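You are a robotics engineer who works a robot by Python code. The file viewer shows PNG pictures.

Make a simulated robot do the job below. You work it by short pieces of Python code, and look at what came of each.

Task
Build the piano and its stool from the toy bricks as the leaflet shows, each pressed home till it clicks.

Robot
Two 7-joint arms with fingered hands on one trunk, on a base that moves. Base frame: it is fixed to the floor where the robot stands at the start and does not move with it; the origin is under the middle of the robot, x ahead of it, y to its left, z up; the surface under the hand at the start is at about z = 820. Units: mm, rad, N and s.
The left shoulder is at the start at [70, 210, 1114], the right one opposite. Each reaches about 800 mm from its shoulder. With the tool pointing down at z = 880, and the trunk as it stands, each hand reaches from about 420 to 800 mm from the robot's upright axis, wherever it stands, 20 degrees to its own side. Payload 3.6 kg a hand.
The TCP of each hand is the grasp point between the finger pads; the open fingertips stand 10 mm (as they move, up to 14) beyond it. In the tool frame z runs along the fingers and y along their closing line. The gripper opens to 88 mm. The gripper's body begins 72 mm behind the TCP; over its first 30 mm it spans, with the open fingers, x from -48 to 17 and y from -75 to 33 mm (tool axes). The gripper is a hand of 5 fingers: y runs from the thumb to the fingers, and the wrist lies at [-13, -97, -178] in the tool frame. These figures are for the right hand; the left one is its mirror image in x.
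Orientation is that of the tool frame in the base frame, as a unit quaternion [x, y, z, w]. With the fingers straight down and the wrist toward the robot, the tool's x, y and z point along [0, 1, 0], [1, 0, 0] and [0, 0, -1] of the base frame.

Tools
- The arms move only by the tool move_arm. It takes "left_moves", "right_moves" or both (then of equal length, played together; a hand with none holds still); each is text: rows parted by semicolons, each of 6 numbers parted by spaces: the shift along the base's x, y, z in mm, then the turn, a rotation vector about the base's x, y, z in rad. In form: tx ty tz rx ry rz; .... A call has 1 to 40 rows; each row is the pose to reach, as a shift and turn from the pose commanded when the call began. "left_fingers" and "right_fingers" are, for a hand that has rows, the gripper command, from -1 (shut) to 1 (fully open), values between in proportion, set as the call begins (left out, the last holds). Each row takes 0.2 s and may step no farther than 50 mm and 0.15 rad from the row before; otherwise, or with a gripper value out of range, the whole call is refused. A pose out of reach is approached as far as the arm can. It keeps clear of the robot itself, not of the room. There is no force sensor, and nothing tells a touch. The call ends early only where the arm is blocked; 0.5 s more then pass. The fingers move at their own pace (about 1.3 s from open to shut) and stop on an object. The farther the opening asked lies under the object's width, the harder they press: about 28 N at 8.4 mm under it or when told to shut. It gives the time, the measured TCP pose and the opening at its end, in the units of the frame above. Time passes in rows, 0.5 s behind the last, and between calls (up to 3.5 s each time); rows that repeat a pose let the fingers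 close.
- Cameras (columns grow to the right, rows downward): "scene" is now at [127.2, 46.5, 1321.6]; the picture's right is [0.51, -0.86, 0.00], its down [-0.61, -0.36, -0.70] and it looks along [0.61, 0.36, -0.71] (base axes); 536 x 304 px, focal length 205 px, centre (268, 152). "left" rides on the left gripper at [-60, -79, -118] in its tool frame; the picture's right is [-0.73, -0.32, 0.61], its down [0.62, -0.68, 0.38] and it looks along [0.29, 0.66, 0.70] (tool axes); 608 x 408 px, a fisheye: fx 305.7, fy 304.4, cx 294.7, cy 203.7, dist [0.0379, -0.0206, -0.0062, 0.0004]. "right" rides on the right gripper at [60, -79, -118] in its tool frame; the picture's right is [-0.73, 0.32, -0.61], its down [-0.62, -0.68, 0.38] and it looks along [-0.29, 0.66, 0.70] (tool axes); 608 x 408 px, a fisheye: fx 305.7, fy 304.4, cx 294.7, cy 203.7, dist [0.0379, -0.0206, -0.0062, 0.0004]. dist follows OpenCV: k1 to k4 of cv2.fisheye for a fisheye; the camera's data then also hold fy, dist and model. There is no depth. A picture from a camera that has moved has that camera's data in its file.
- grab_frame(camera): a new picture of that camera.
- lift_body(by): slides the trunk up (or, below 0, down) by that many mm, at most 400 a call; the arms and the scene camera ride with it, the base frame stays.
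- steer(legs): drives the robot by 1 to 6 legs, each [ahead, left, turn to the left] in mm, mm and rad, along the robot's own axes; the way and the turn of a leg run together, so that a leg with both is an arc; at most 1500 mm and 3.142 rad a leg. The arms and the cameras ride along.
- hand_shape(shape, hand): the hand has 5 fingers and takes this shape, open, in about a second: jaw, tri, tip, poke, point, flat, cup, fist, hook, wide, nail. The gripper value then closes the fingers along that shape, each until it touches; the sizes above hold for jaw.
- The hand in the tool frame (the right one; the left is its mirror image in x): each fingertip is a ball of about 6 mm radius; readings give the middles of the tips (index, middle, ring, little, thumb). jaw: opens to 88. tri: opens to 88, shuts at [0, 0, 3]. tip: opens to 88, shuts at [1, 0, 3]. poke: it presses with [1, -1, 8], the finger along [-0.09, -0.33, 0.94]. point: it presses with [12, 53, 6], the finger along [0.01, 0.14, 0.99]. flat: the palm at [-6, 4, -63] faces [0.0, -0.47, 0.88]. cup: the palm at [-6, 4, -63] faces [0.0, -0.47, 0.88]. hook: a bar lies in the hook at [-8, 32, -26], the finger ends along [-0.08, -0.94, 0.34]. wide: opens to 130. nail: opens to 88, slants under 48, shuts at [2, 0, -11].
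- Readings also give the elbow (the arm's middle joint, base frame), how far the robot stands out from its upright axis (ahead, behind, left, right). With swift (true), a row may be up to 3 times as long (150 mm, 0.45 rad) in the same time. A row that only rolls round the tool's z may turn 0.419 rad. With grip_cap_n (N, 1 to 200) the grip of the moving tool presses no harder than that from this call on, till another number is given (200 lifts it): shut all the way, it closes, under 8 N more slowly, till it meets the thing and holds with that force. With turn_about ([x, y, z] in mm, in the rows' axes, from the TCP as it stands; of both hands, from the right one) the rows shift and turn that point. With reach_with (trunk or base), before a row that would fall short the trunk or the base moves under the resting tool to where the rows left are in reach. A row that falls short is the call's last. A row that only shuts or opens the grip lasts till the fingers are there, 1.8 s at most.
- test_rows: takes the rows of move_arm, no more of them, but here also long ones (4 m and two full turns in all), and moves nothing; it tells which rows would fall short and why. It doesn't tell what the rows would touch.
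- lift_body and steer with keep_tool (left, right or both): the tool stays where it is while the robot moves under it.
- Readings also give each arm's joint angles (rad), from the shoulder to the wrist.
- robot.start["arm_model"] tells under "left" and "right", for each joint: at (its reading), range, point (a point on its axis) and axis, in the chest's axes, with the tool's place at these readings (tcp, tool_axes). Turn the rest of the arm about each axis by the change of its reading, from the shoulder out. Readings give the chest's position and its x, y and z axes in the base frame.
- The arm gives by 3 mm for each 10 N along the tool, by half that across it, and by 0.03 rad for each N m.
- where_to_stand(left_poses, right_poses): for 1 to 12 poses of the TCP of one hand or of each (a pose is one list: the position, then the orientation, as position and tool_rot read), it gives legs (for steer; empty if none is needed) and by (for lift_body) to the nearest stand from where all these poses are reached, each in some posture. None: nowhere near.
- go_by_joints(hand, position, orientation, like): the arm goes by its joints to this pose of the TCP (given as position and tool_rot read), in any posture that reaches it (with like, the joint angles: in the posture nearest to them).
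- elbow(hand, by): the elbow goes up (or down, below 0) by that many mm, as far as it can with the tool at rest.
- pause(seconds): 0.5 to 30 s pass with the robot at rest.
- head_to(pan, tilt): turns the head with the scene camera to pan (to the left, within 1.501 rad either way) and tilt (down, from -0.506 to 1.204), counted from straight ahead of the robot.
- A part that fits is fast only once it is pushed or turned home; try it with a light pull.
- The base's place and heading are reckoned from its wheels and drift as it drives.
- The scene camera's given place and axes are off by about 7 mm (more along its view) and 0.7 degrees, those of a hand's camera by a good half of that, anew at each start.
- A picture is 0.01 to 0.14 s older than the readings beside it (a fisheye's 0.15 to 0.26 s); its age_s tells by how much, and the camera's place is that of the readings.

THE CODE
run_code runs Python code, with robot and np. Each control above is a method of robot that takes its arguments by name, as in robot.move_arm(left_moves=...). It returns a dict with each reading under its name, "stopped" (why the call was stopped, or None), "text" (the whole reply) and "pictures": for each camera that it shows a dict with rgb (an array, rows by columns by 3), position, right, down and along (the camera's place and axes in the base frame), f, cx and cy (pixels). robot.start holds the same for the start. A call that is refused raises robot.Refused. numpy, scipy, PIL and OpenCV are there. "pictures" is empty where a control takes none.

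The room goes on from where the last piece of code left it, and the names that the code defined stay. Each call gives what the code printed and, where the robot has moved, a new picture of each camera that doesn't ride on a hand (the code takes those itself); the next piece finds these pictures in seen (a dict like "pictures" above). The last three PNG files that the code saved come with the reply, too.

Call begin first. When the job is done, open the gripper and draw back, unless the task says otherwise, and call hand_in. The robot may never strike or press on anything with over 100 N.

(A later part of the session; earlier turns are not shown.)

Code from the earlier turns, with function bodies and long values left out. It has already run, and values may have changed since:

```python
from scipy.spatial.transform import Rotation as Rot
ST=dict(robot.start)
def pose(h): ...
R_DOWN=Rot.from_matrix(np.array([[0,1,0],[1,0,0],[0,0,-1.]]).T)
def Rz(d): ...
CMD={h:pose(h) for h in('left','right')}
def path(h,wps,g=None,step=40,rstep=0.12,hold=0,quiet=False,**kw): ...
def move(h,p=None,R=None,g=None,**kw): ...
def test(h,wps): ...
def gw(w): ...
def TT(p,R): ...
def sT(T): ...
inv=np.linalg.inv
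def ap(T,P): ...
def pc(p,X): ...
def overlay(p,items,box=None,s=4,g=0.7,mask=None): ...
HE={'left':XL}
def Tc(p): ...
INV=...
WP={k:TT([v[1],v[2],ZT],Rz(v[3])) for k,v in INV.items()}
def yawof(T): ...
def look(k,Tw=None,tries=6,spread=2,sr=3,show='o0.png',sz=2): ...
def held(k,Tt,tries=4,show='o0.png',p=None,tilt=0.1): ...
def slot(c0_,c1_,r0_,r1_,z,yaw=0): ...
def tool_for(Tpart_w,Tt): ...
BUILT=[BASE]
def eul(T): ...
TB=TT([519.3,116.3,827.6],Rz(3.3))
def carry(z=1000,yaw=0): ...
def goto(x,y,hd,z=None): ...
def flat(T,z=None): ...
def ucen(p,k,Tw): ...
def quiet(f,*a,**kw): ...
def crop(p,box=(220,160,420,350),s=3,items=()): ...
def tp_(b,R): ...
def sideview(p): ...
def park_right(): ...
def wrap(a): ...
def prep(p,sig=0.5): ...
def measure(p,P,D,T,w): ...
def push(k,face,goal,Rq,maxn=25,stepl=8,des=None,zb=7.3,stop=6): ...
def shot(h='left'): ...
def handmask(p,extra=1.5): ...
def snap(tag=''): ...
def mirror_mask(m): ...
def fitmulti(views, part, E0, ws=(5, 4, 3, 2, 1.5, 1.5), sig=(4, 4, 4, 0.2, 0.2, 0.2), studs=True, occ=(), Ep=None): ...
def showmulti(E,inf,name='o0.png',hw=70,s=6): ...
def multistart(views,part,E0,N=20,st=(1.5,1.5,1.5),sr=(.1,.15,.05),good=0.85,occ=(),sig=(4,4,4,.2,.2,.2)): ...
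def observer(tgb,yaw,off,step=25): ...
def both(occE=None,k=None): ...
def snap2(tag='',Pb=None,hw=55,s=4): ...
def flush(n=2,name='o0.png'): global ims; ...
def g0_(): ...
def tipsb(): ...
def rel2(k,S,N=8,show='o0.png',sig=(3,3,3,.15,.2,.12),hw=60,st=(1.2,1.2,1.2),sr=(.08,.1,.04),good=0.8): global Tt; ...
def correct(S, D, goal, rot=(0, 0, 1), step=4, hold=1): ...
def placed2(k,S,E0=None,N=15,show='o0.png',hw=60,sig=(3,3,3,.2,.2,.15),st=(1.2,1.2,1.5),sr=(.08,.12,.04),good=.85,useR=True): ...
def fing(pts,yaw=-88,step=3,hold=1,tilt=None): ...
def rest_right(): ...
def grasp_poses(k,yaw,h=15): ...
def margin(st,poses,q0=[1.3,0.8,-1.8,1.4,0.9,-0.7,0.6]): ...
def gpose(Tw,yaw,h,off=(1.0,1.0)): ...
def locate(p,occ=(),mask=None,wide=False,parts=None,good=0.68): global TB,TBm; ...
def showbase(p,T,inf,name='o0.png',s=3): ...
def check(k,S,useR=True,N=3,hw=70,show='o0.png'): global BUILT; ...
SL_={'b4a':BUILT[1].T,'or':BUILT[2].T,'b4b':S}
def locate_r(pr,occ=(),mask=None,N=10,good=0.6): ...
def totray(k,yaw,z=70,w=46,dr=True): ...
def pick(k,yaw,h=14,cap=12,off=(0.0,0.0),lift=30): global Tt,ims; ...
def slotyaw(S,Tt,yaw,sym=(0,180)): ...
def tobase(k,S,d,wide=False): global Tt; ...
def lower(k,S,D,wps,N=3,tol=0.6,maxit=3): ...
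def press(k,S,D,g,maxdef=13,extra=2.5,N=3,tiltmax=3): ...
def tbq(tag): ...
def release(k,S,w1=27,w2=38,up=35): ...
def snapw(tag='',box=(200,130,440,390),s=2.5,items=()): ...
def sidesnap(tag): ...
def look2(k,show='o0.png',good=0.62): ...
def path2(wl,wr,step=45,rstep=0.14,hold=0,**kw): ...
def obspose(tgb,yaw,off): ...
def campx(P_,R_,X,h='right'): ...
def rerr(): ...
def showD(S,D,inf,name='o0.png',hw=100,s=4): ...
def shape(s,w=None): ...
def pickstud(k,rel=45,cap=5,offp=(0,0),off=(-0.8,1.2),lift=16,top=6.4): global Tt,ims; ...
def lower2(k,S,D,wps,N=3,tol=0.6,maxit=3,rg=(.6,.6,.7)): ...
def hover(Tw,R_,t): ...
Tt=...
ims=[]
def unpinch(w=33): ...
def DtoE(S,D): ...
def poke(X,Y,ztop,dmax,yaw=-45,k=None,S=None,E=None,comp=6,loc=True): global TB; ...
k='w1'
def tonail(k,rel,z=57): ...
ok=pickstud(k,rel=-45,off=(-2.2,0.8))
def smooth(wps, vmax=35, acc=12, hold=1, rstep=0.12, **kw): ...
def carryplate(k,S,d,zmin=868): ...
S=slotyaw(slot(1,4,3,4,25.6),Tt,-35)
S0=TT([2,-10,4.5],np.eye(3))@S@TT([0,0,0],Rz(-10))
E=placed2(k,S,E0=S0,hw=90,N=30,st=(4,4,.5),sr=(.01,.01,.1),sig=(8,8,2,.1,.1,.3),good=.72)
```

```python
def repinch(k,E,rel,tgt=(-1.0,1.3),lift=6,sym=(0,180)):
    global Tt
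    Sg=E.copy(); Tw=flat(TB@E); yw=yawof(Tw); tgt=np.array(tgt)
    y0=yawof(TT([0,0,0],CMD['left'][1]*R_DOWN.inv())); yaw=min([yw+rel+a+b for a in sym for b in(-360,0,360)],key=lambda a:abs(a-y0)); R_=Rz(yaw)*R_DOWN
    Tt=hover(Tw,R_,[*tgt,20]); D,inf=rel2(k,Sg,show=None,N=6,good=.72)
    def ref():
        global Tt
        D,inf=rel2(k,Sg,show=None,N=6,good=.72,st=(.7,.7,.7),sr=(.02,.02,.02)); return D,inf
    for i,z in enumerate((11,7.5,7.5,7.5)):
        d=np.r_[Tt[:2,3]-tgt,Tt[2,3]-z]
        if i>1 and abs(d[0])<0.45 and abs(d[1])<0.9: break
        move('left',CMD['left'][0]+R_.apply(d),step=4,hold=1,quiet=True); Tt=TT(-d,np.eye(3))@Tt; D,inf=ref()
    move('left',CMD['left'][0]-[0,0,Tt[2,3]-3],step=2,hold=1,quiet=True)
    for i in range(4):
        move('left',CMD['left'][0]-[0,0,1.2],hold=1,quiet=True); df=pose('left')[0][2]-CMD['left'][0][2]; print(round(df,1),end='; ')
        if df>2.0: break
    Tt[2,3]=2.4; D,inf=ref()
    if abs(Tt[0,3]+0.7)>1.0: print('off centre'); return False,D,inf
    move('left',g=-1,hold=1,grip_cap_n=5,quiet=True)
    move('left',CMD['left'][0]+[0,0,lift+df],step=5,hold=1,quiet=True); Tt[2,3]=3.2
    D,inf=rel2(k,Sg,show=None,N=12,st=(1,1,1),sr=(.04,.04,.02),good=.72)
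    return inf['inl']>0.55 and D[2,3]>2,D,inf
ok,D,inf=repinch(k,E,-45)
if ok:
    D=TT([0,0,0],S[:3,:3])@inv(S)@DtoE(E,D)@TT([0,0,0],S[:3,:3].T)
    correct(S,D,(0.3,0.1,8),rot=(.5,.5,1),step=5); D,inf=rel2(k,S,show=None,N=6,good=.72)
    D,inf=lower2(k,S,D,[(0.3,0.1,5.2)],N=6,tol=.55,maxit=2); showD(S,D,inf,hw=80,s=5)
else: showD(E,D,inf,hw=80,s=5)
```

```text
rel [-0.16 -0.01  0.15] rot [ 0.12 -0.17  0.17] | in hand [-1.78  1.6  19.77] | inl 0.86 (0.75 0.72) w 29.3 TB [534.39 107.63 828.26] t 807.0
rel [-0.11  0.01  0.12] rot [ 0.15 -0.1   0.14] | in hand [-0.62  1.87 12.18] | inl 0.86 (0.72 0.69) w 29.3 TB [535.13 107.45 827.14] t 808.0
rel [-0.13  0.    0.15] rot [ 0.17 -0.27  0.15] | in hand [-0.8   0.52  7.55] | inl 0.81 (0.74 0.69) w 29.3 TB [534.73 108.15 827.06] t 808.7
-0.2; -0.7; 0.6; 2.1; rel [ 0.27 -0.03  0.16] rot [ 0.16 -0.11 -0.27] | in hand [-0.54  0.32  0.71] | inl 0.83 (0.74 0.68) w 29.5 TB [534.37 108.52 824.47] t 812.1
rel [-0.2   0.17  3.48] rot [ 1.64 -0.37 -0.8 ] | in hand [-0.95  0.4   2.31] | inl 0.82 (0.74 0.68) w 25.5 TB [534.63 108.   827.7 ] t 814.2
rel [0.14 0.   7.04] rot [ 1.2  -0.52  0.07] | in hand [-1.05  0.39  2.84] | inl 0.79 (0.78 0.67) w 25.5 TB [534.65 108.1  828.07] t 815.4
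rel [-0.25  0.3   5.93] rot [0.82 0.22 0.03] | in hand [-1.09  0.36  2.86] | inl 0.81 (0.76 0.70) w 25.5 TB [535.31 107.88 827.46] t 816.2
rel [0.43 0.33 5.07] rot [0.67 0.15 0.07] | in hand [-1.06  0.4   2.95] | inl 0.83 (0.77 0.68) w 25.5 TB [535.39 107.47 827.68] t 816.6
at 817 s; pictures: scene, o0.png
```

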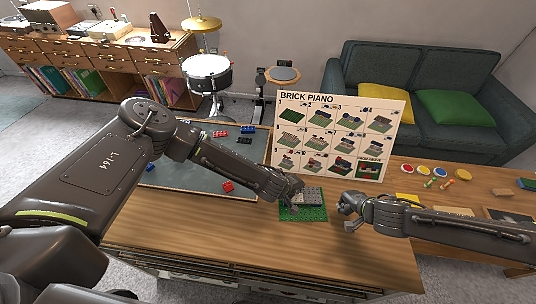

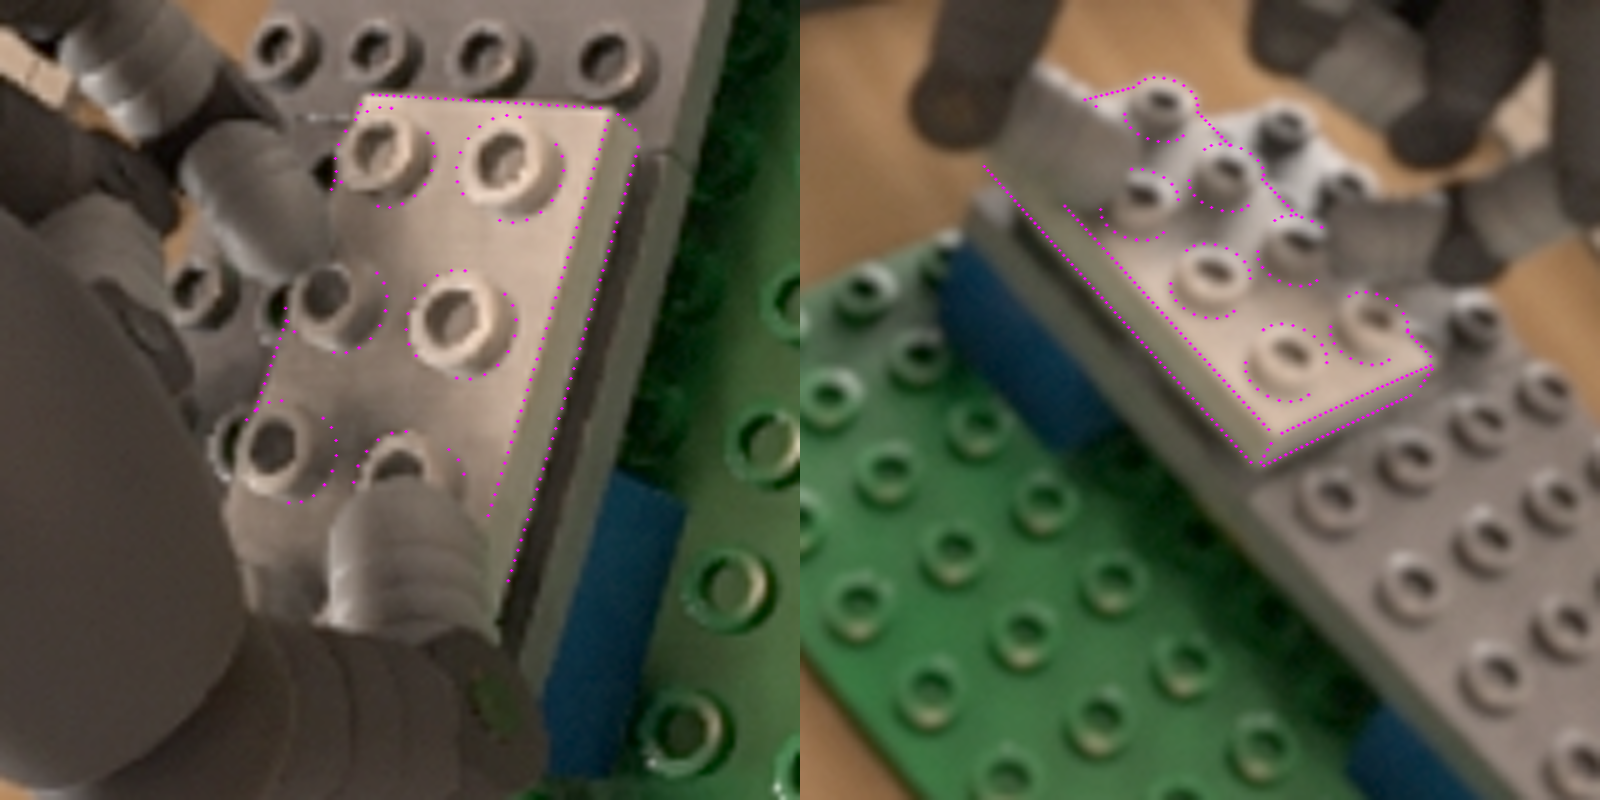

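```python
def npress(k,S,n=7,dmax=14,tilt=4,stop=0.6,first=2.5):
    for i in range(n):
        move('left',CMD['left'][0]-[0,0,first if i==0 else 2.5],step=1.3,hold=1,quiet=True); D,inf=rel2(k,S,show=None,N=5,good=.72)
        df=pose('left')[0][2]-CMD['left'][0][2]; print('   defl %.1f'%df)
        if D[2,3]<stop or np.abs(eul(D)[:2]).max()>tilt or df>dmax or inf['inl']<0.5: break
        if df>4.5 and D[2,3]>4.15: print('on top of the studs'); break
    return D,inf
D,inf=npress(k,S); showD(S,D,inf,hw=80,s=5)
```

```text
rel [0.1  0.03 3.4 ] rot [ 0.12  0.33 -0.08] | in hand [-1.43  0.29  3.02] | inl 0.83 (0.78 0.70) w 25.5 TB [535.39 107.74 826.62] t 817.6
   defl -0.1
rel [0.22 0.01 3.08] rot [-0.09 -0.13 -0.22] | in hand [-0.94  0.3   2.81] | inl 0.81 (0.77 0.68) w 26.3 TB [535.53 108.16 824.64] t 818.3
   defl 3.2
rel [0.18 0.   2.91] rot [-0.   -0.23 -0.15] | in hand [-0.89  0.56  1.96] | inl 0.82 (0.78 0.69) w 27.1 TB [535.78 108.12 823.13] t 819.1
   defl 4.2
rel [ 0.17 -0.01  2.72] rot [ 0.02 -0.52 -0.03] | in hand [-0.9   0.57  1.35] | inl 0.81 (0.75 0.70) w 28.0 TB [535.76 108.13 821.44] t 819.9
   defl 6.0
rel [ 0.19 -0.04  2.29] rot [-0.57 -0.74 -0.17] | in hand [-0.91  0.64  1.07] | inl 0.81 (0.77 0.69) w 28.3 TB [535.74 108.17 819.57] t 820.6
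   defl 7.2
rel [ 0.05 -0.04  0.06] rot [ 0.29 -0.53  0.13] | in hand [-0.99  0.41  0.87] | inl 0.82 (0.76 0.68) w 28.7 TB [535.66 108.31 819.46] t 821.4
   defl 8.0
at 821 s; pictures: scene, o0.png
```

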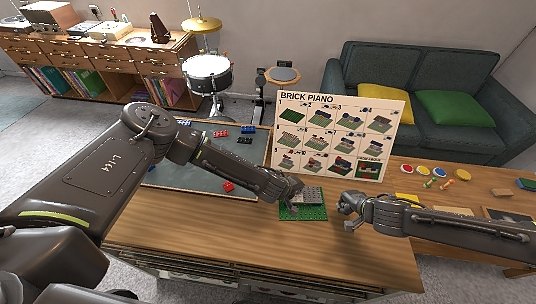

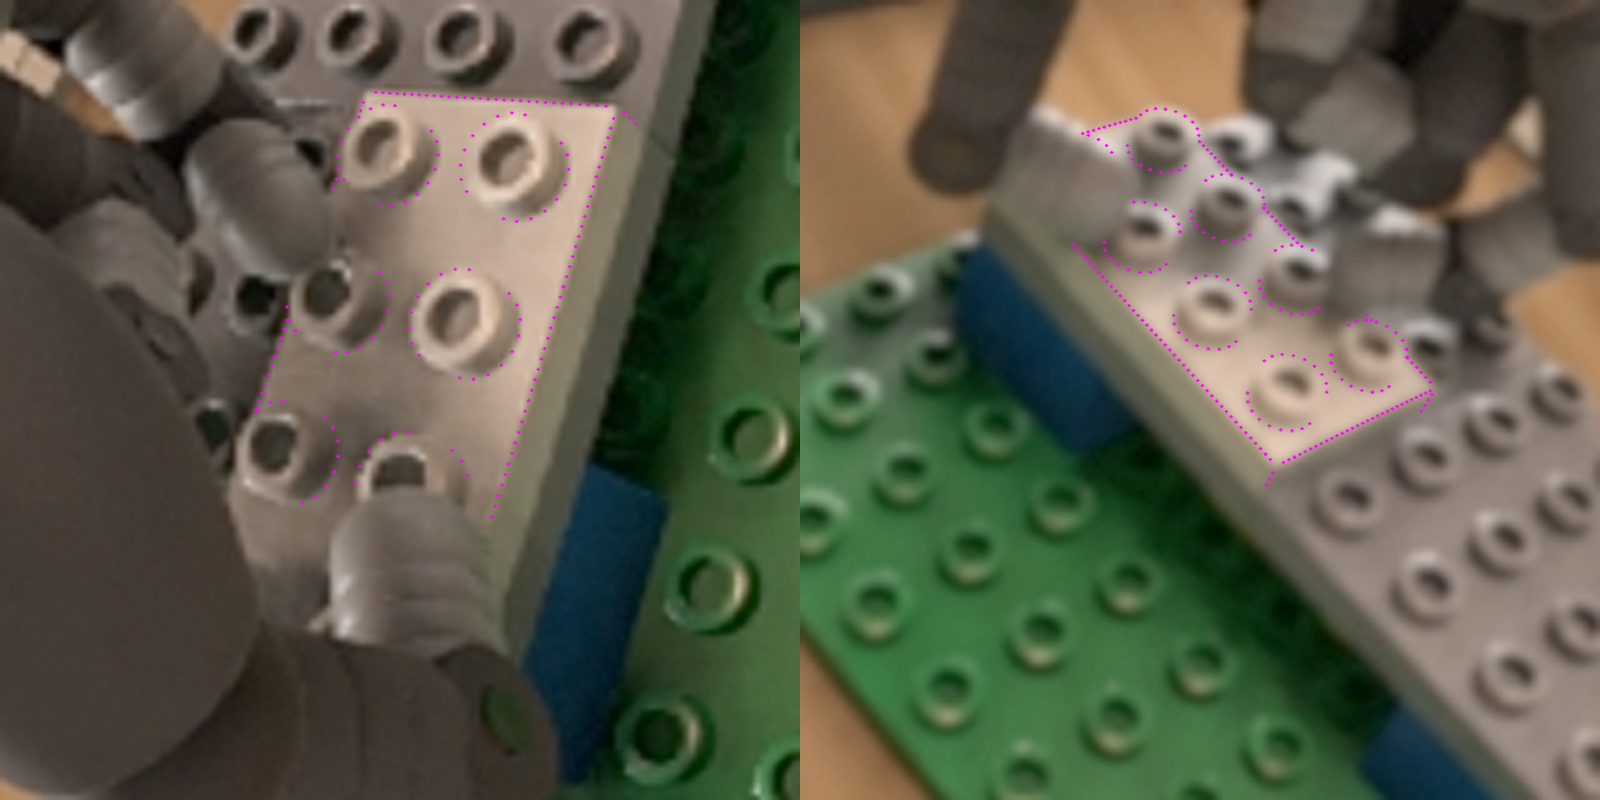

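```python
move('left',CMD['left'][0]-[0,0,3],step=1.3,hold=2,quiet=True); D,inf=rel2(k,S,show=None,N=3,good=.72)
unpinch(31); BUILT.append(INV[k][0].at(S)); SL_[k]=S
check(k,S,hw=90)
bp_=[(ap(TB,[0,-32,35]),Rz(yw)*R_DOWN) for yw in(11,-34)]
for st in[(52,149,0,1190),(52,149,0,1120),(52,200,0,1190),(52,200,0,1130),(50,250,0,1190),(50,250,0,1130),(48,300,0,1190),(48,300,0,1130)]:
    print(st,np.array(margin(st,bp_)),{kk+'/%d'%yw:float(margin(st,grasp_poses(kk,yw,0)[:1])[0]) for kk,yw in(('w2',12),('w2',-33),('t1',50),('t2',80),('bp',4),('rp',22))})
```

```text
rel [-0.02 -0.01 -0.17] rot [0.34 0.39 0.23] | in hand [-1.21  0.11 -0.09] | inl 0.82 (0.76 0.68) w 29.3 TB [535.34 108.3  817.63] t 822.5
placed w1 [ 0.09 -0.05 -0.22] rot [ 0.11  0.31 -0.06] inl 0.85 (0.79, 0.69) TB [534.55 107.8  828.59] 11.6
(52, 149, 0, 1190) [0.15 0.39] {'w2/12': -26.0, 'w2/-33': -72.0, 't1/50': 0.5, 't2/80': 0.29, 'bp/4': 0.63, 'rp/22': -22.0}
(52, 149, 0, 1120) [0.19 0.38] {'w2/12': 0.16, 'w2/-33': -53.0, 't1/50': 0.38, 't2/80': 0.19, 'bp/4': 0.55, 'rp/22': 0.27}
(52, 200, 0, 1190) [0.13 0.38] {'w2/12': 0.16, 'w2/-33': -51.0, 't1/50': 0.41, 't2/80': 0.21, 'bp/4': 0.63, 'rp/22': -14.0}
(52, 200, 0, 1130) [0.16 0.37] {'w2/12': 0.6, 'w2/-33': -34.0, 't1/50': 0.32, 't2/80': 0.14, 'bp/4': 0.53, 'rp/22': 0.44}
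(50, 250, 0, 1190) [0.08 0.37] {'w2/12': 0.52, 'w2/-33': -36.0, 't1/50': 0.33, 't2/80': 0.16, 'bp/4': 0.54, 'rp/22': -11.0}
(50, 250, 0, 1130) [0.08 0.37] {'w2/12': 0.61, 'w2/-33': -18.0, 't1/50': 0.27, 't2/80': 0.1, 'bp/4': 0.5, 'rp/22': 0.47}
(48, 300, 0, 1190) [-49.     0.21] {'w2/12': 0.63, 'w2/-33': -23.0, 't1/50': 0.28, 't2/80': 0.12, 'bp/4': 0.26, 'rp/22': -15.0}
(48, 300, 0, 1130) [-41.     0.22] {'w2/12': 0.56, 'w2/-33': -2.0, 't1/50': 0.22, 't2/80': 0.07, 'bp/4': 0.5, 'rp/22': 0.38}
at 827 s; pictures: scene, o0.png
```

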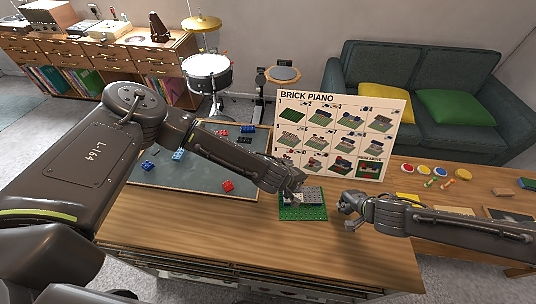

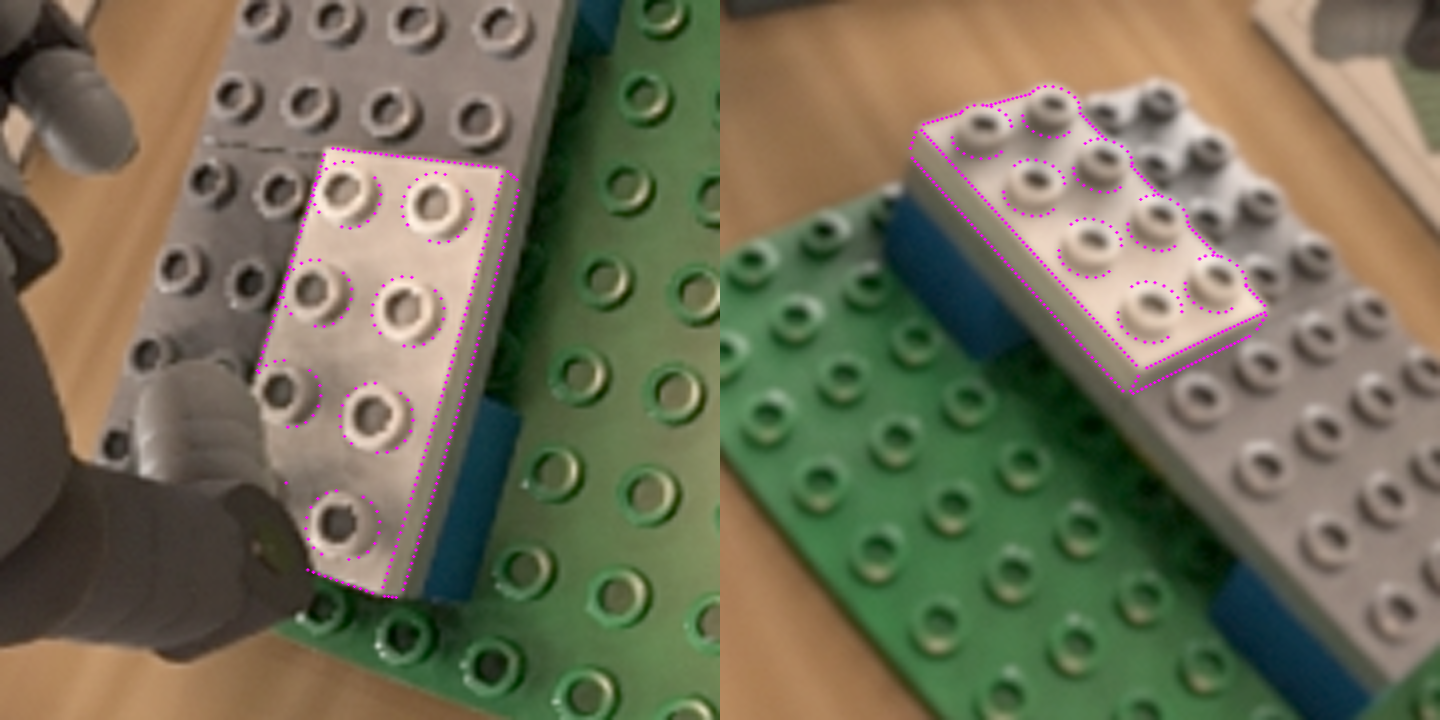

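```python
rest_right(); carry(1060,0); goto(52,200,0,1130)
move('left',g=gw(42),hold=2,quiet=True,grip_cap_n=12)
k='w2'; print(sT(WP[k])); Tw=tonail(k,0); print(ST['left_elbow'],ST['left_joint angles'])
```

```text
stand [ 45.  200.7   0.7] [48.4, 202.0, 1131.9] left [ 513.4  462.6 1056.3] [2.239, 1.225, -1.948, 2.21, 1.36, -1.276, 1.005]
[764.23 593.91 827.5 ] rot [ 0.    0.   11.97]
w2 [766.75 597.72 827.15] rot [ 0.17 -0.05 11.97] 0.79
[377.4, 576.4, 1123.6] [1.576, 0.642, -1.911, 0.75, 1.574, -0.733, 0.415]
at 842 s; pictures: scene, o0.png
```

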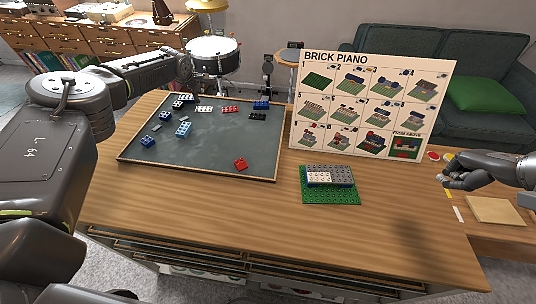

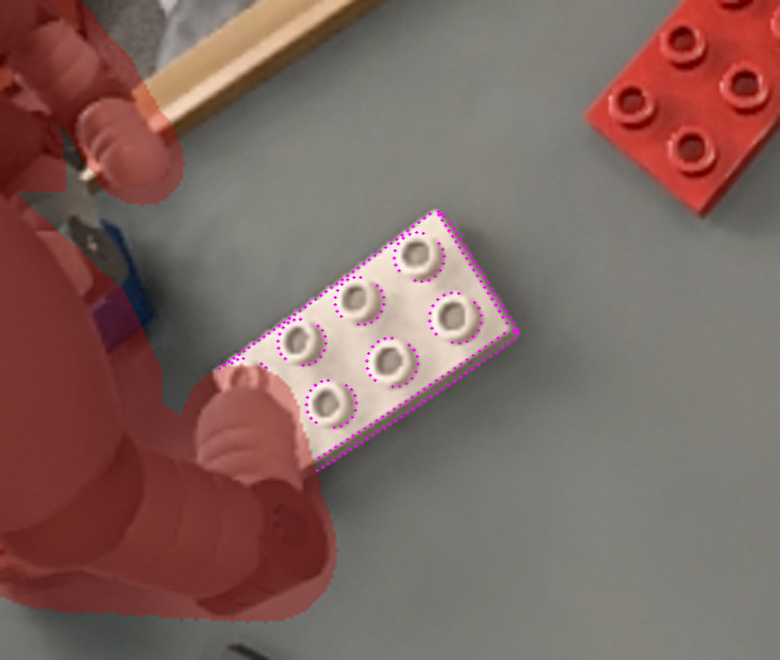

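```python
Pr,Rr=obspose([0,-32,35],35,[-75,-165,140]); t=test('right',[(Pr,Rr)]).split('\n')[0]; print(Pr,campx(Pr,Rr,ap(TB,[0,-32,32])),t)
if 'every' in t:
    path('right',[(Pr+[-30,-60,70],Rr,30),(Pr,Rr,20)],hold=1,quiet=True); pr=shot('right'); T,inf=locate_r(pr); print(inf['inl'],sT(Tc(pr)@T),ST['right_elbow'])
ok=pickstud(k,rel=0,off=(-1.0,0.6),top=0,lift=16) if False else None
def pickside(k,rel=0,cap=5,off=(-0.7,1.2),lift=16,zc=828):
    global Tt,ims
    Tw=WP[k]
    P_,R_=gpose(Tw,yawof(Tw)+rel,22,off); move('left',P_,R_,step=12,hold=1,quiet=True)
    Tw,inf,p=look(k,show=None,tries=3,sz=2 if INV[k][0].st else .7)
    P_,R_=gpose(Tw,yawof(Tw)+rel,9,off); move('left',P_,R_,step=5,hold=1,quiet=True)
    Tw,inf,p=look(k,show=None,tries=3,sz=2 if INV[k][0].st else .7); WP[k]=Tw
    if inf['inl']<0.5: print('poor fit'); return False
    Tt=inv(TT(*CMD['left']))@Tw; d=np.array([Tt[0,3]-off[0]-0.3,Tt[1,3]-off[1]-0.6,0]); print('in tool',Tt[:3,3])
    if np.linalg.norm(d)<0.8: d*=0
    ims=[]; move('left',CMD['left'][0]+R_.apply(d)-[0,0,Tt[2,3]+1.2],step=3,hold=1,quiet=True); Tt[:3,3]=[off[0],off[1],-1.2]
    for i in range(6):
        move('left',CMD['left'][0]-[0,0,1.2],hold=1,quiet=True); df=pose('left')[0][2]-CMD['left'][0][2]; print(round(CMD['left'][0][2],1),round(df,1),end='; ')
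        if df>2.4 and i>0: break
    Tt[2,3]=-3.6; Tt,inf,p=held(k,Tt,show=None,tries=3,tilt=.02); snapw('down')
    move('left',g=-1,hold=1,grip_cap_n=cap,quiet=True); snapw('shut')
    move('left',CMD['left'][0]+[0,0,lift],step=8,hold=1,quiet=True); p=snapw('lift'); Tt[2,3]+=1.2
    Tt,inf,p=held(k,Tt,show=None,tries=6,p=p); ims[-1]=overlay(p,[(pc(p,ap(inv(HE['left'])@Tt,inf['P'])),(255,0,255))],(200,130,440,390),2.5); flush(3)
    return inf['inl']>0.55 and Tt[2,3]<3
ok=pickside(k); print(ok)
```

```text
[565.24 -92.37 885.57] [143.28  45.17] every row is in reach
0.7140122147767322 [535.85 108.58 828.95] rot [-0.25 -0.22 11.62] [238.2, -290.9, 1134.4]
w2 [766.76 596.27 826.75] rot [ 0.34 -0.16 12.16] 254 0.82 0.22 [0.27 0.17 0.45]
w2 [767.88 597.2  827.6 ] rot [ 0.27 -0.16 12.31] 223 0.78 0.22 [0.29 0.18 0.42]
in tool [-0.03  2.5   9.4 ]
825.2 -0.9; 824.0 0.2; 822.8 1.2; 821.6 2.1; 820.4 3.5; held [-0.21  1.23 -4.04] rot [-179.6     0.05   90.05] 212 0.82 0.22 [0.37 0.18 0.47 0.54 0.49 0.34] 42.3
down 851.3 w 42.3 [[-0.8, 26.6, -11.4], [6.9, -2.8, -40.2], [0.3, -26.9, -12.3]] z 823.9 cmd 820.4
shut 852.4 w 30.5 [[-1.1, 20.0, -11.0], [6.9, -2.8, -40.2], [-1.1, -22.0, -11.8]] z 823.6 cmd 820.4
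lift 853.4 w 27.9 [[-2.5, 18.6, -11.7], [6.9, -3.1, -48.4], [-0.8, -20.6, -10.9]] z 836.0 cmd 836.4
held [-0.23  1.96 -2.92] rot [-175.69    6.79   91.31] 190 0.76 0.23 [0.32 0.21 0.53 0.8  0.7  0.37] 27.9
True
at 853 s; pictures: scene, o0.png
```

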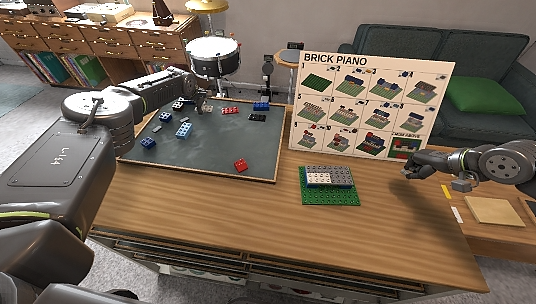

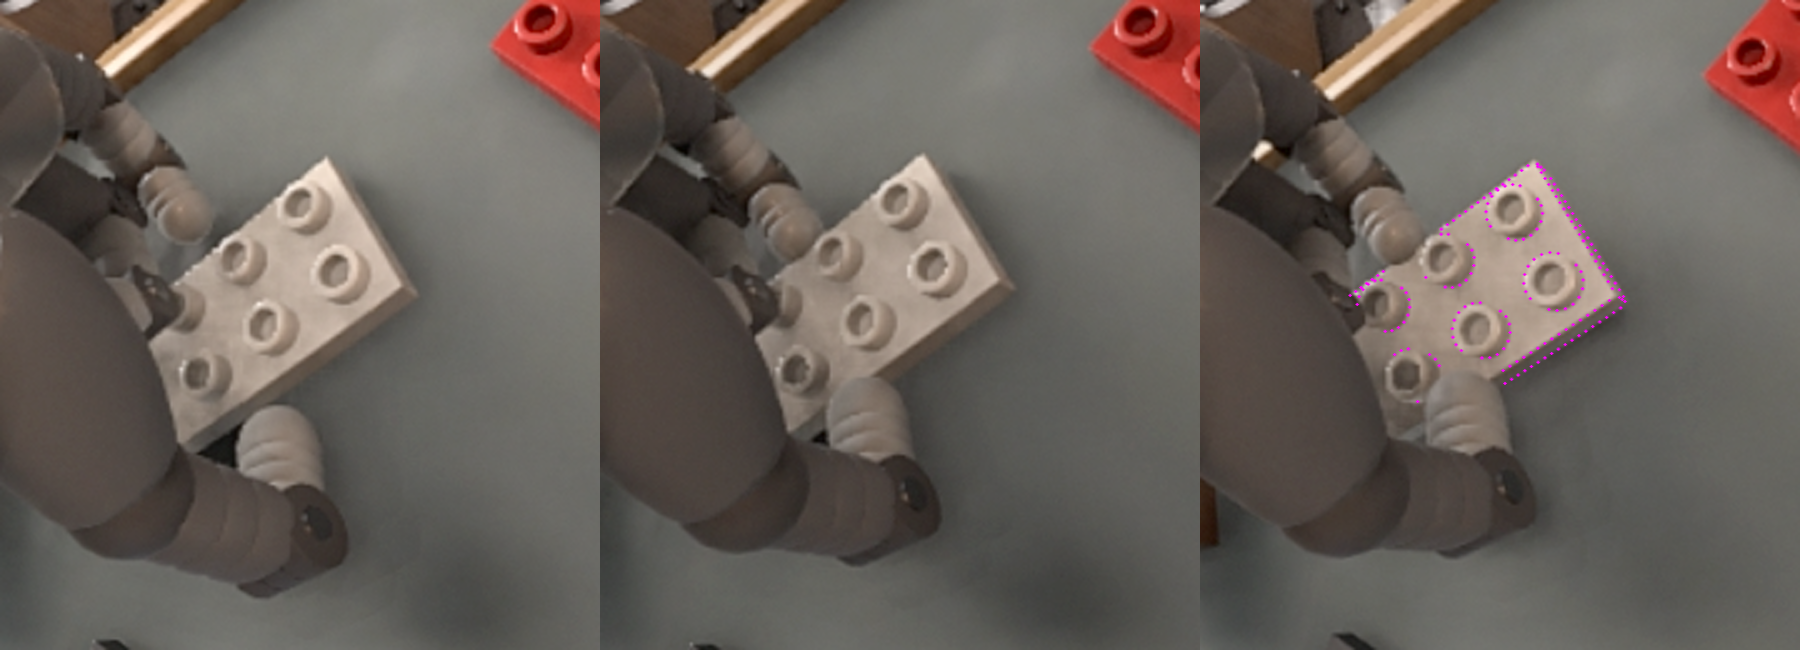

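```python
p0,R0=CMD['left']
smooth([([p0[0],p0[1],848],R0),([610,370,848],R0)])
Tt,inf,p=held(k,Tt,show='o0.png',tries=8); print(ST['clock'])
```

```text
held [-0.35  1.67 -2.79] rot [-172.03    8.94   90.32] 191 0.75 0.26 [0.32 0.13 0.59 0.81 0.76 0.37] 26.8
856.0
at 856 s; pictures: scene, o0.png
```

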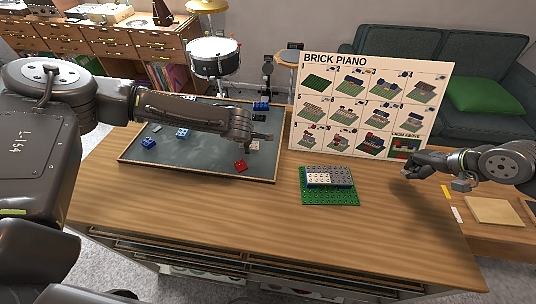

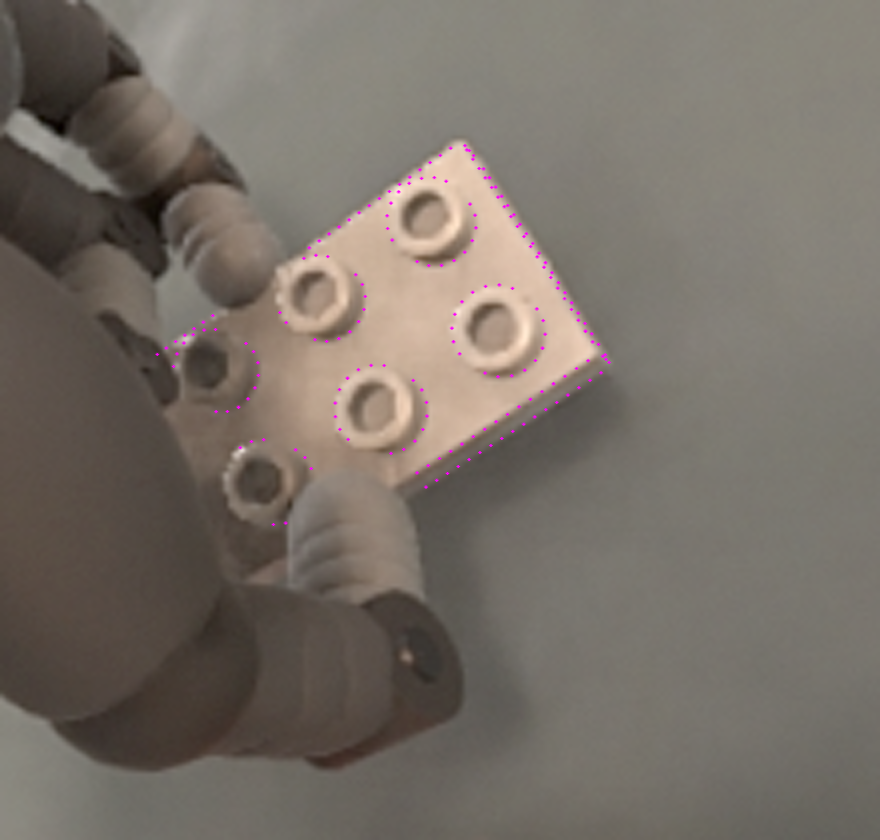

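```python
S=slotyaw(slot(5,8,3,4,25.6),Tt,11)
R_=Rz(yawof(TB))*R_DOWN; P_=ap(TB,S[:3,3]+[0,-4,24])-R_.apply(Tt[:3,3])
p0,R0=CMD['left']; print(P_,test('left',[(P_,R_),(P_-[0,0,35],R_)]).split('\n')[0])
smooth([([p0[0]-10,p0[1]-20,878],R0),([560,250,880],R0),(P_,R_)]); print(ST['left_grip_width'])
if ST['left_grip_width']>15:
    Tb,infb=locate(shot(),occ=[INV[k][0].at(inv(HE['left'])@Tt)],wide=True)
    D,inf=rel2(k,S,show=None,N=12,st=(1,1,1),sr=(.06,.06,.02),good=.72)
    showD(S,D,inf,hw=80,s=5)
```

```text
[540.27  72.56 875.39] every row is in reach
26.3
rel [-3.45 -6.09 25.07] rot [ 9.85 -8.84 -1.2 ] | in hand [-0.39  1.5  -2.9 ] | inl 0.78 (0.65 0.53) w 26.3 TB [537.19 110.42 827.6 ] t 859.4
at 859 s; pictures: scene, o0.png
```

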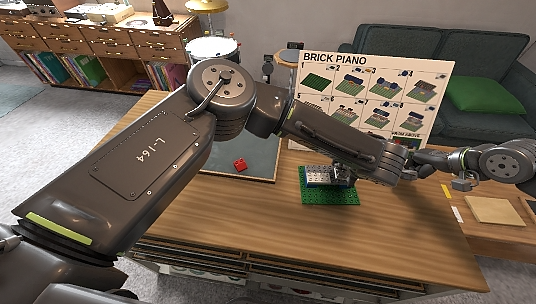

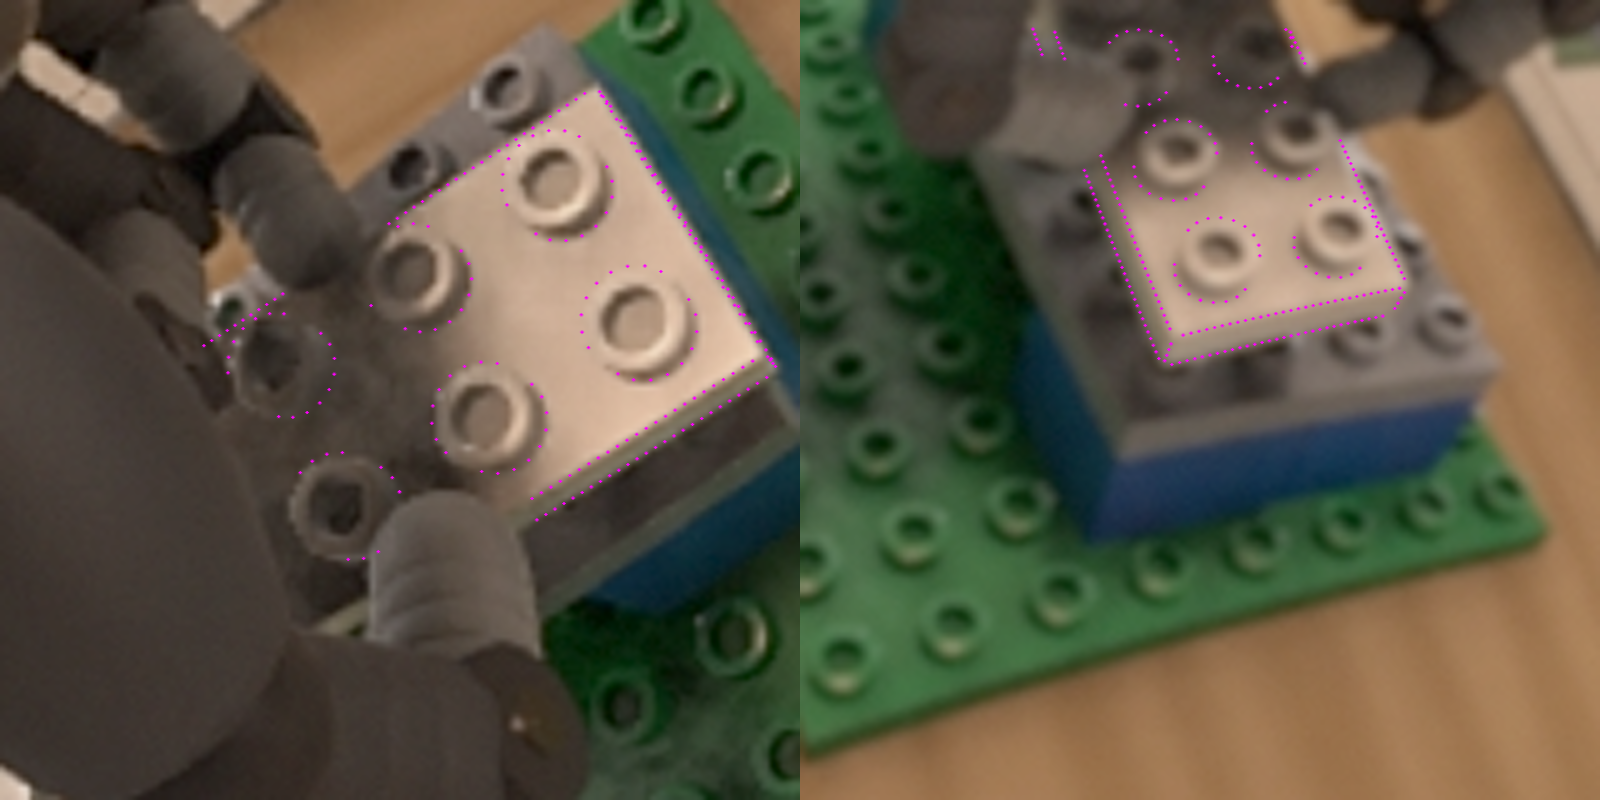

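```python
correct(S,D,(3,-3.5,11),rot=(.3,.3,1),step=5); D,inf=rel2(k,S,show=None,N=8,st=(1,1,1),sr=(.06,.06,.02),good=.72)
correct(S,D,(3,-3.5,5),rot=(0,0,1),step=2); D,inf=rel2(k,S,show=None,N=12,st=(1,1,1),sr=(.09,.09,.02),good=.72)
move('left',g=gw(40),hold=3,quiet=True)
p0=CMD['left'][0]; path('left',[(p0+[0,0,14],None,4),(p0+[0,0,32],None,10)],hold=1,quiet=True)
R_=Rz(yawof(TB)-45)*R_DOWN; move('left',CMD['left'][0],R_,g=gw(30),hold=2,quiet=True)
Pr,Rr=obspose([0,-32,35],20,[-120,-125,135]); move('right',Pr,Rr,step=25,hold=1,quiet=True)
E=placed2(k,S,E0=TT([3,-3.5,4.2],np.eye(3))@S,hw=90,N=30,st=(3,3,.5),sr=(.01,.01,.06),sig=(8,8,2,.1,.1,.3),good=.72)
```

```text
rel [ 3.64 -2.8  11.64] rot [ 7.51 -6.66 -0.43] | in hand [-0.41  1.46 -3.04] | inl 0.77 (0.70 0.54) w 25.6 TB [536.51 109.4  826.98] t 860.8
rel [ 2.01 -5.03  7.41] rot [ 4.6  -3.92  0.75] | in hand [-0.98  0.39 -5.01] | inl 0.62 (0.71 0.51) w 25.6 TB [536.2  110.42 826.64] t 862.0
placed w2 [ 2.23 -5.14  4.04] rot [ 0.    0.41 -0.56] inl 0.86 (0.74, 0.58) TB [535.6  109.96 827.6 ] 11.5
at 869 s; pictures: scene, o0.png
```

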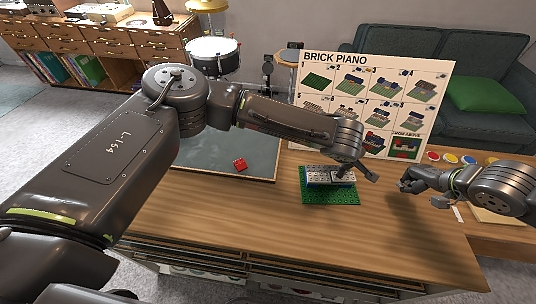

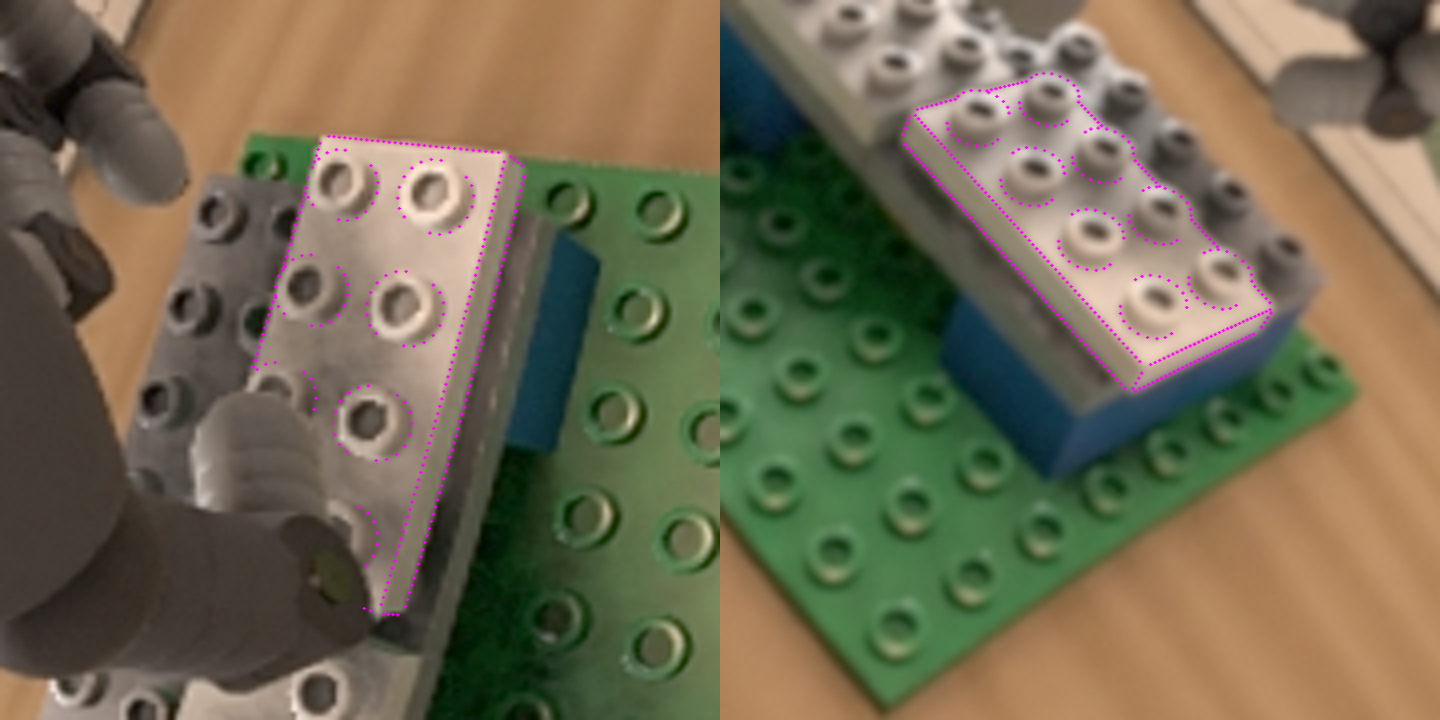

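```python
ok,D,inf=repinch(k,E,-45,lift=5.5)
def reD(E,D,S): return TT([0,0,0],S[:3,:3])@inv(S)@DtoE(E,D)@TT([0,0,0],S[:3,:3].T)
if ok or inf['inl']>0.6 and ST['left_grip_width']<27:
    D=reD(E,D,S)
    correct(S,D,(0.2,-1.5,6),rot=(.6,.6,1),step=3); D,inf=rel2(k,S,show=None,N=6,good=.72)
    D,inf=lower2(k,S,D,[(0.2,-0.3,4.9)],N=6,tol=.5,maxit=3); showD(S,D,inf,hw=80,s=5)
else: showD(E,D,inf,hw=80,s=5)
```

```text
rel [-0.07  0.02  0.08] rot [-0.11  0.02 -0.01] | in hand [-1.04  1.39 21.35] | inl 0.86 (0.74 0.56) w 31.1 TB [535.74 109.97 826.29] t 869.8
rel [-0.    0.02  0.02] rot [0.02 0.13 0.12] | in hand [-1.64  1.63 11.4 ] | inl 0.85 (0.70 0.57) w 31.1 TB [535.67 109.26 825.95] t 870.8
rel [ 0.19  0.   -0.09] rot [-0.07 -0.12 -0.11] | in hand [-1.12  1.1   6.78] | inl 0.79 (0.73 0.57) w 31.1 TB [535.24 109.26 826.78] t 871.5
-0.3; 1.9; 2.8; rel [-0.04  0.    0.06] rot [ 0.06  0.02 -0.14] | in hand [-0.4   0.84  0.49] | inl 0.81 (0.73 0.54) w 31.1 TB [535.34 110.08 825.68] t 874.1
rel [-0.39 -0.14  3.3 ] rot [ 1.46 -0.98  0.19] | in hand [-0.69  0.61  1.81] | inl 0.81 (0.74 0.55) w 26.4 TB [535.33 110.15 829.41] t 876.1
rel [ 0.74 -2.36  7.75] rot [ 0.79 -0.94 -0.4 ] | in hand [-0.6   0.82  2.39] | inl 0.81 (0.70 0.58) w 26.4 TB [534.53 110.47 826.8 ] t 876.8
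rel [0.06 0.35 5.05] rot [ 0.64 -0.22 -0.08] | in hand [-0.54  0.87  2.26] | inl 0.83 (0.71 0.59) w 26.4 TB [534.92 109.96 826.84] t 877.5
rel [-0.3   0.37  4.19] rot [ 0.44 -0.05 -0.22] | in hand [-0.51  0.85  2.25] | inl 0.83 (0.73 0.61) w 26.4 TB [535.65 109.49 827.57] t 878.0
rel [ 0.31 -0.73  4.79] rot [ 0.42 -0.17  0.38] | in hand [-0.48  0.87  2.28] | inl 0.81 (0.72 0.58) w 26.4 TB [535.73 109.94 827.65] t 878.9
at 879 s; pictures: scene, o0.png
```

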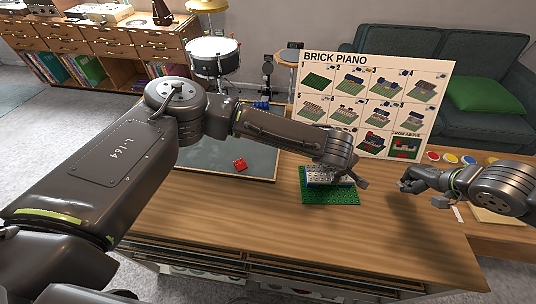

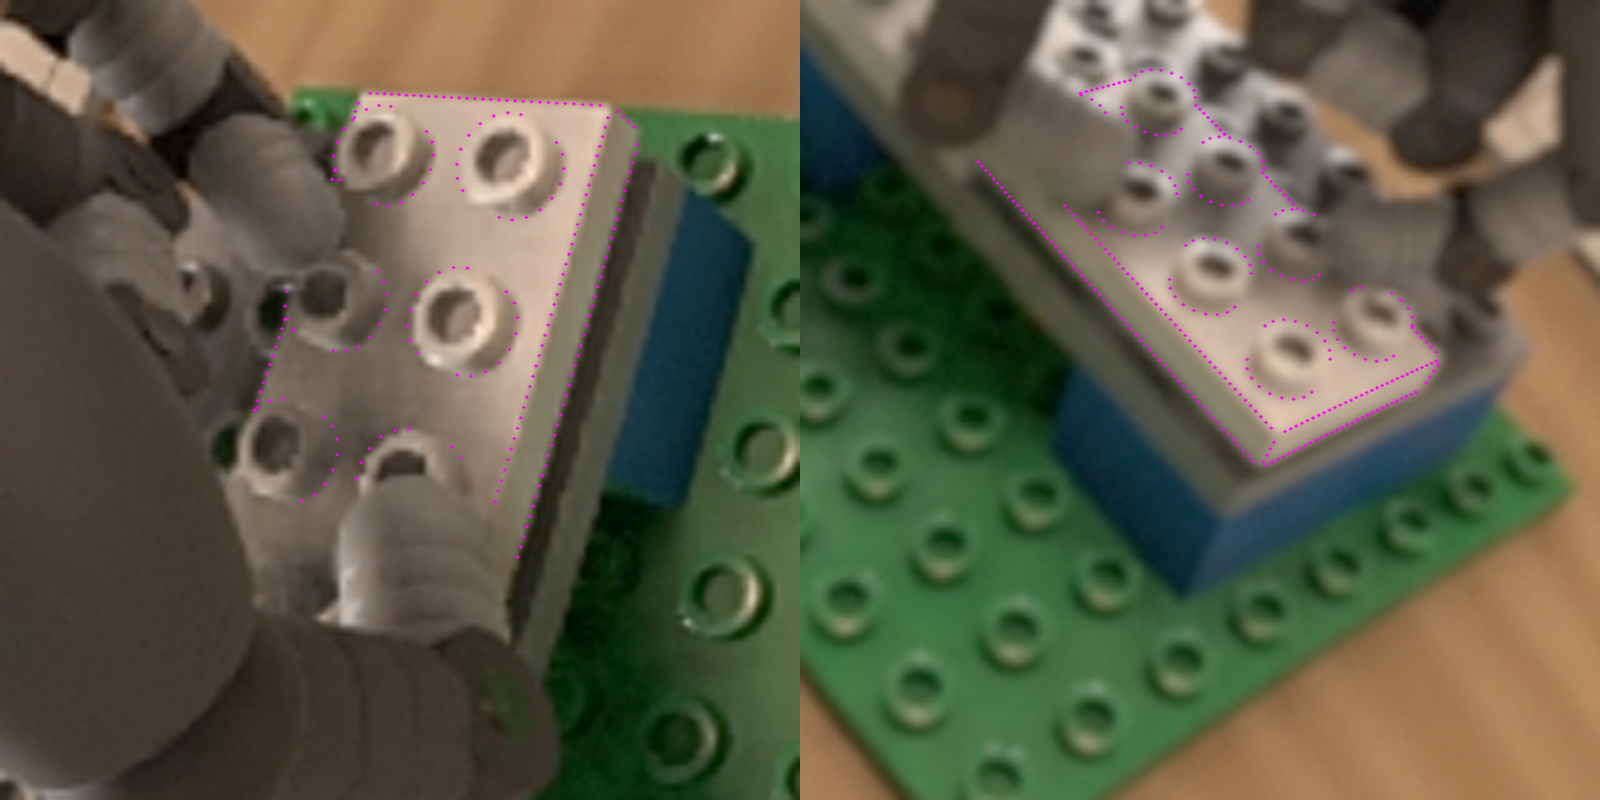

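```python
correct(S,D,(0.2,-0.1,3.5),rot=(0,0,.6),step=2); D,inf=rel2(k,S,show=None,N=5,good=.72)
D,inf=npress(k,S); showD(S,D,inf,hw=80,s=5)
```

```text
rel [0.2  0.07 3.53] rot [ 0.18 -0.27 -0.15] | in hand [-0.54  0.92  2.53] | inl 0.83 (0.70 0.60) w 26.4 TB [535.87 109.79 827.44] t 879.8
rel [0.18 0.06 3.4 ] rot [ 0.17 -0.2  -0.02] | in hand [-0.61  0.94  2.32] | inl 0.83 (0.72 0.58) w 26.7 TB [535.85 109.74 825.29] t 880.6
   defl 2.1
rel [0.19 0.07 3.24] rot [ 0.13  0.02 -0.11] | in hand [-0.6   0.84  1.91] | inl 0.81 (0.70 0.57) w 27.5 TB [535.76 109.83 823.39] t 881.2
   defl 4.0
rel [0.22 0.11 2.93] rot [ 0.35 -0.04 -0.01] | in hand [-0.65  1.07  0.82] | inl 0.83 (0.71 0.59) w 28.6 TB [535.92 109.72 822.36] t 882.2
   defl 5.8
rel [0.22 0.13 2.87] rot [ 0.3  -0.24 -0.04] | in hand [-0.61  1.19  0.64] | inl 0.84 (0.73 0.59) w 29.1 TB [535.69 109.66 820.16] t 882.9
   defl 6.9
rel [0.29 0.1  2.61] rot [ 0.2  -0.1  -0.15] | in hand [-0.73  1.18 -0.  ] | inl 0.84 (0.72 0.59) w 29.4 TB [535.56 109.62 818.59] t 883.6
   defl 8.6
rel [ 0.21  0.06 -0.13] rot [ 0.   -0.23 -0.13] | in hand [-0.83  1.2  -0.3 ] | inl 0.80 (0.73 0.54) w 29.6 TB [535.73 109.53 819.05] t 884.3
   defl 7.7
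at 884 s; pictures: scene, o0.png
```

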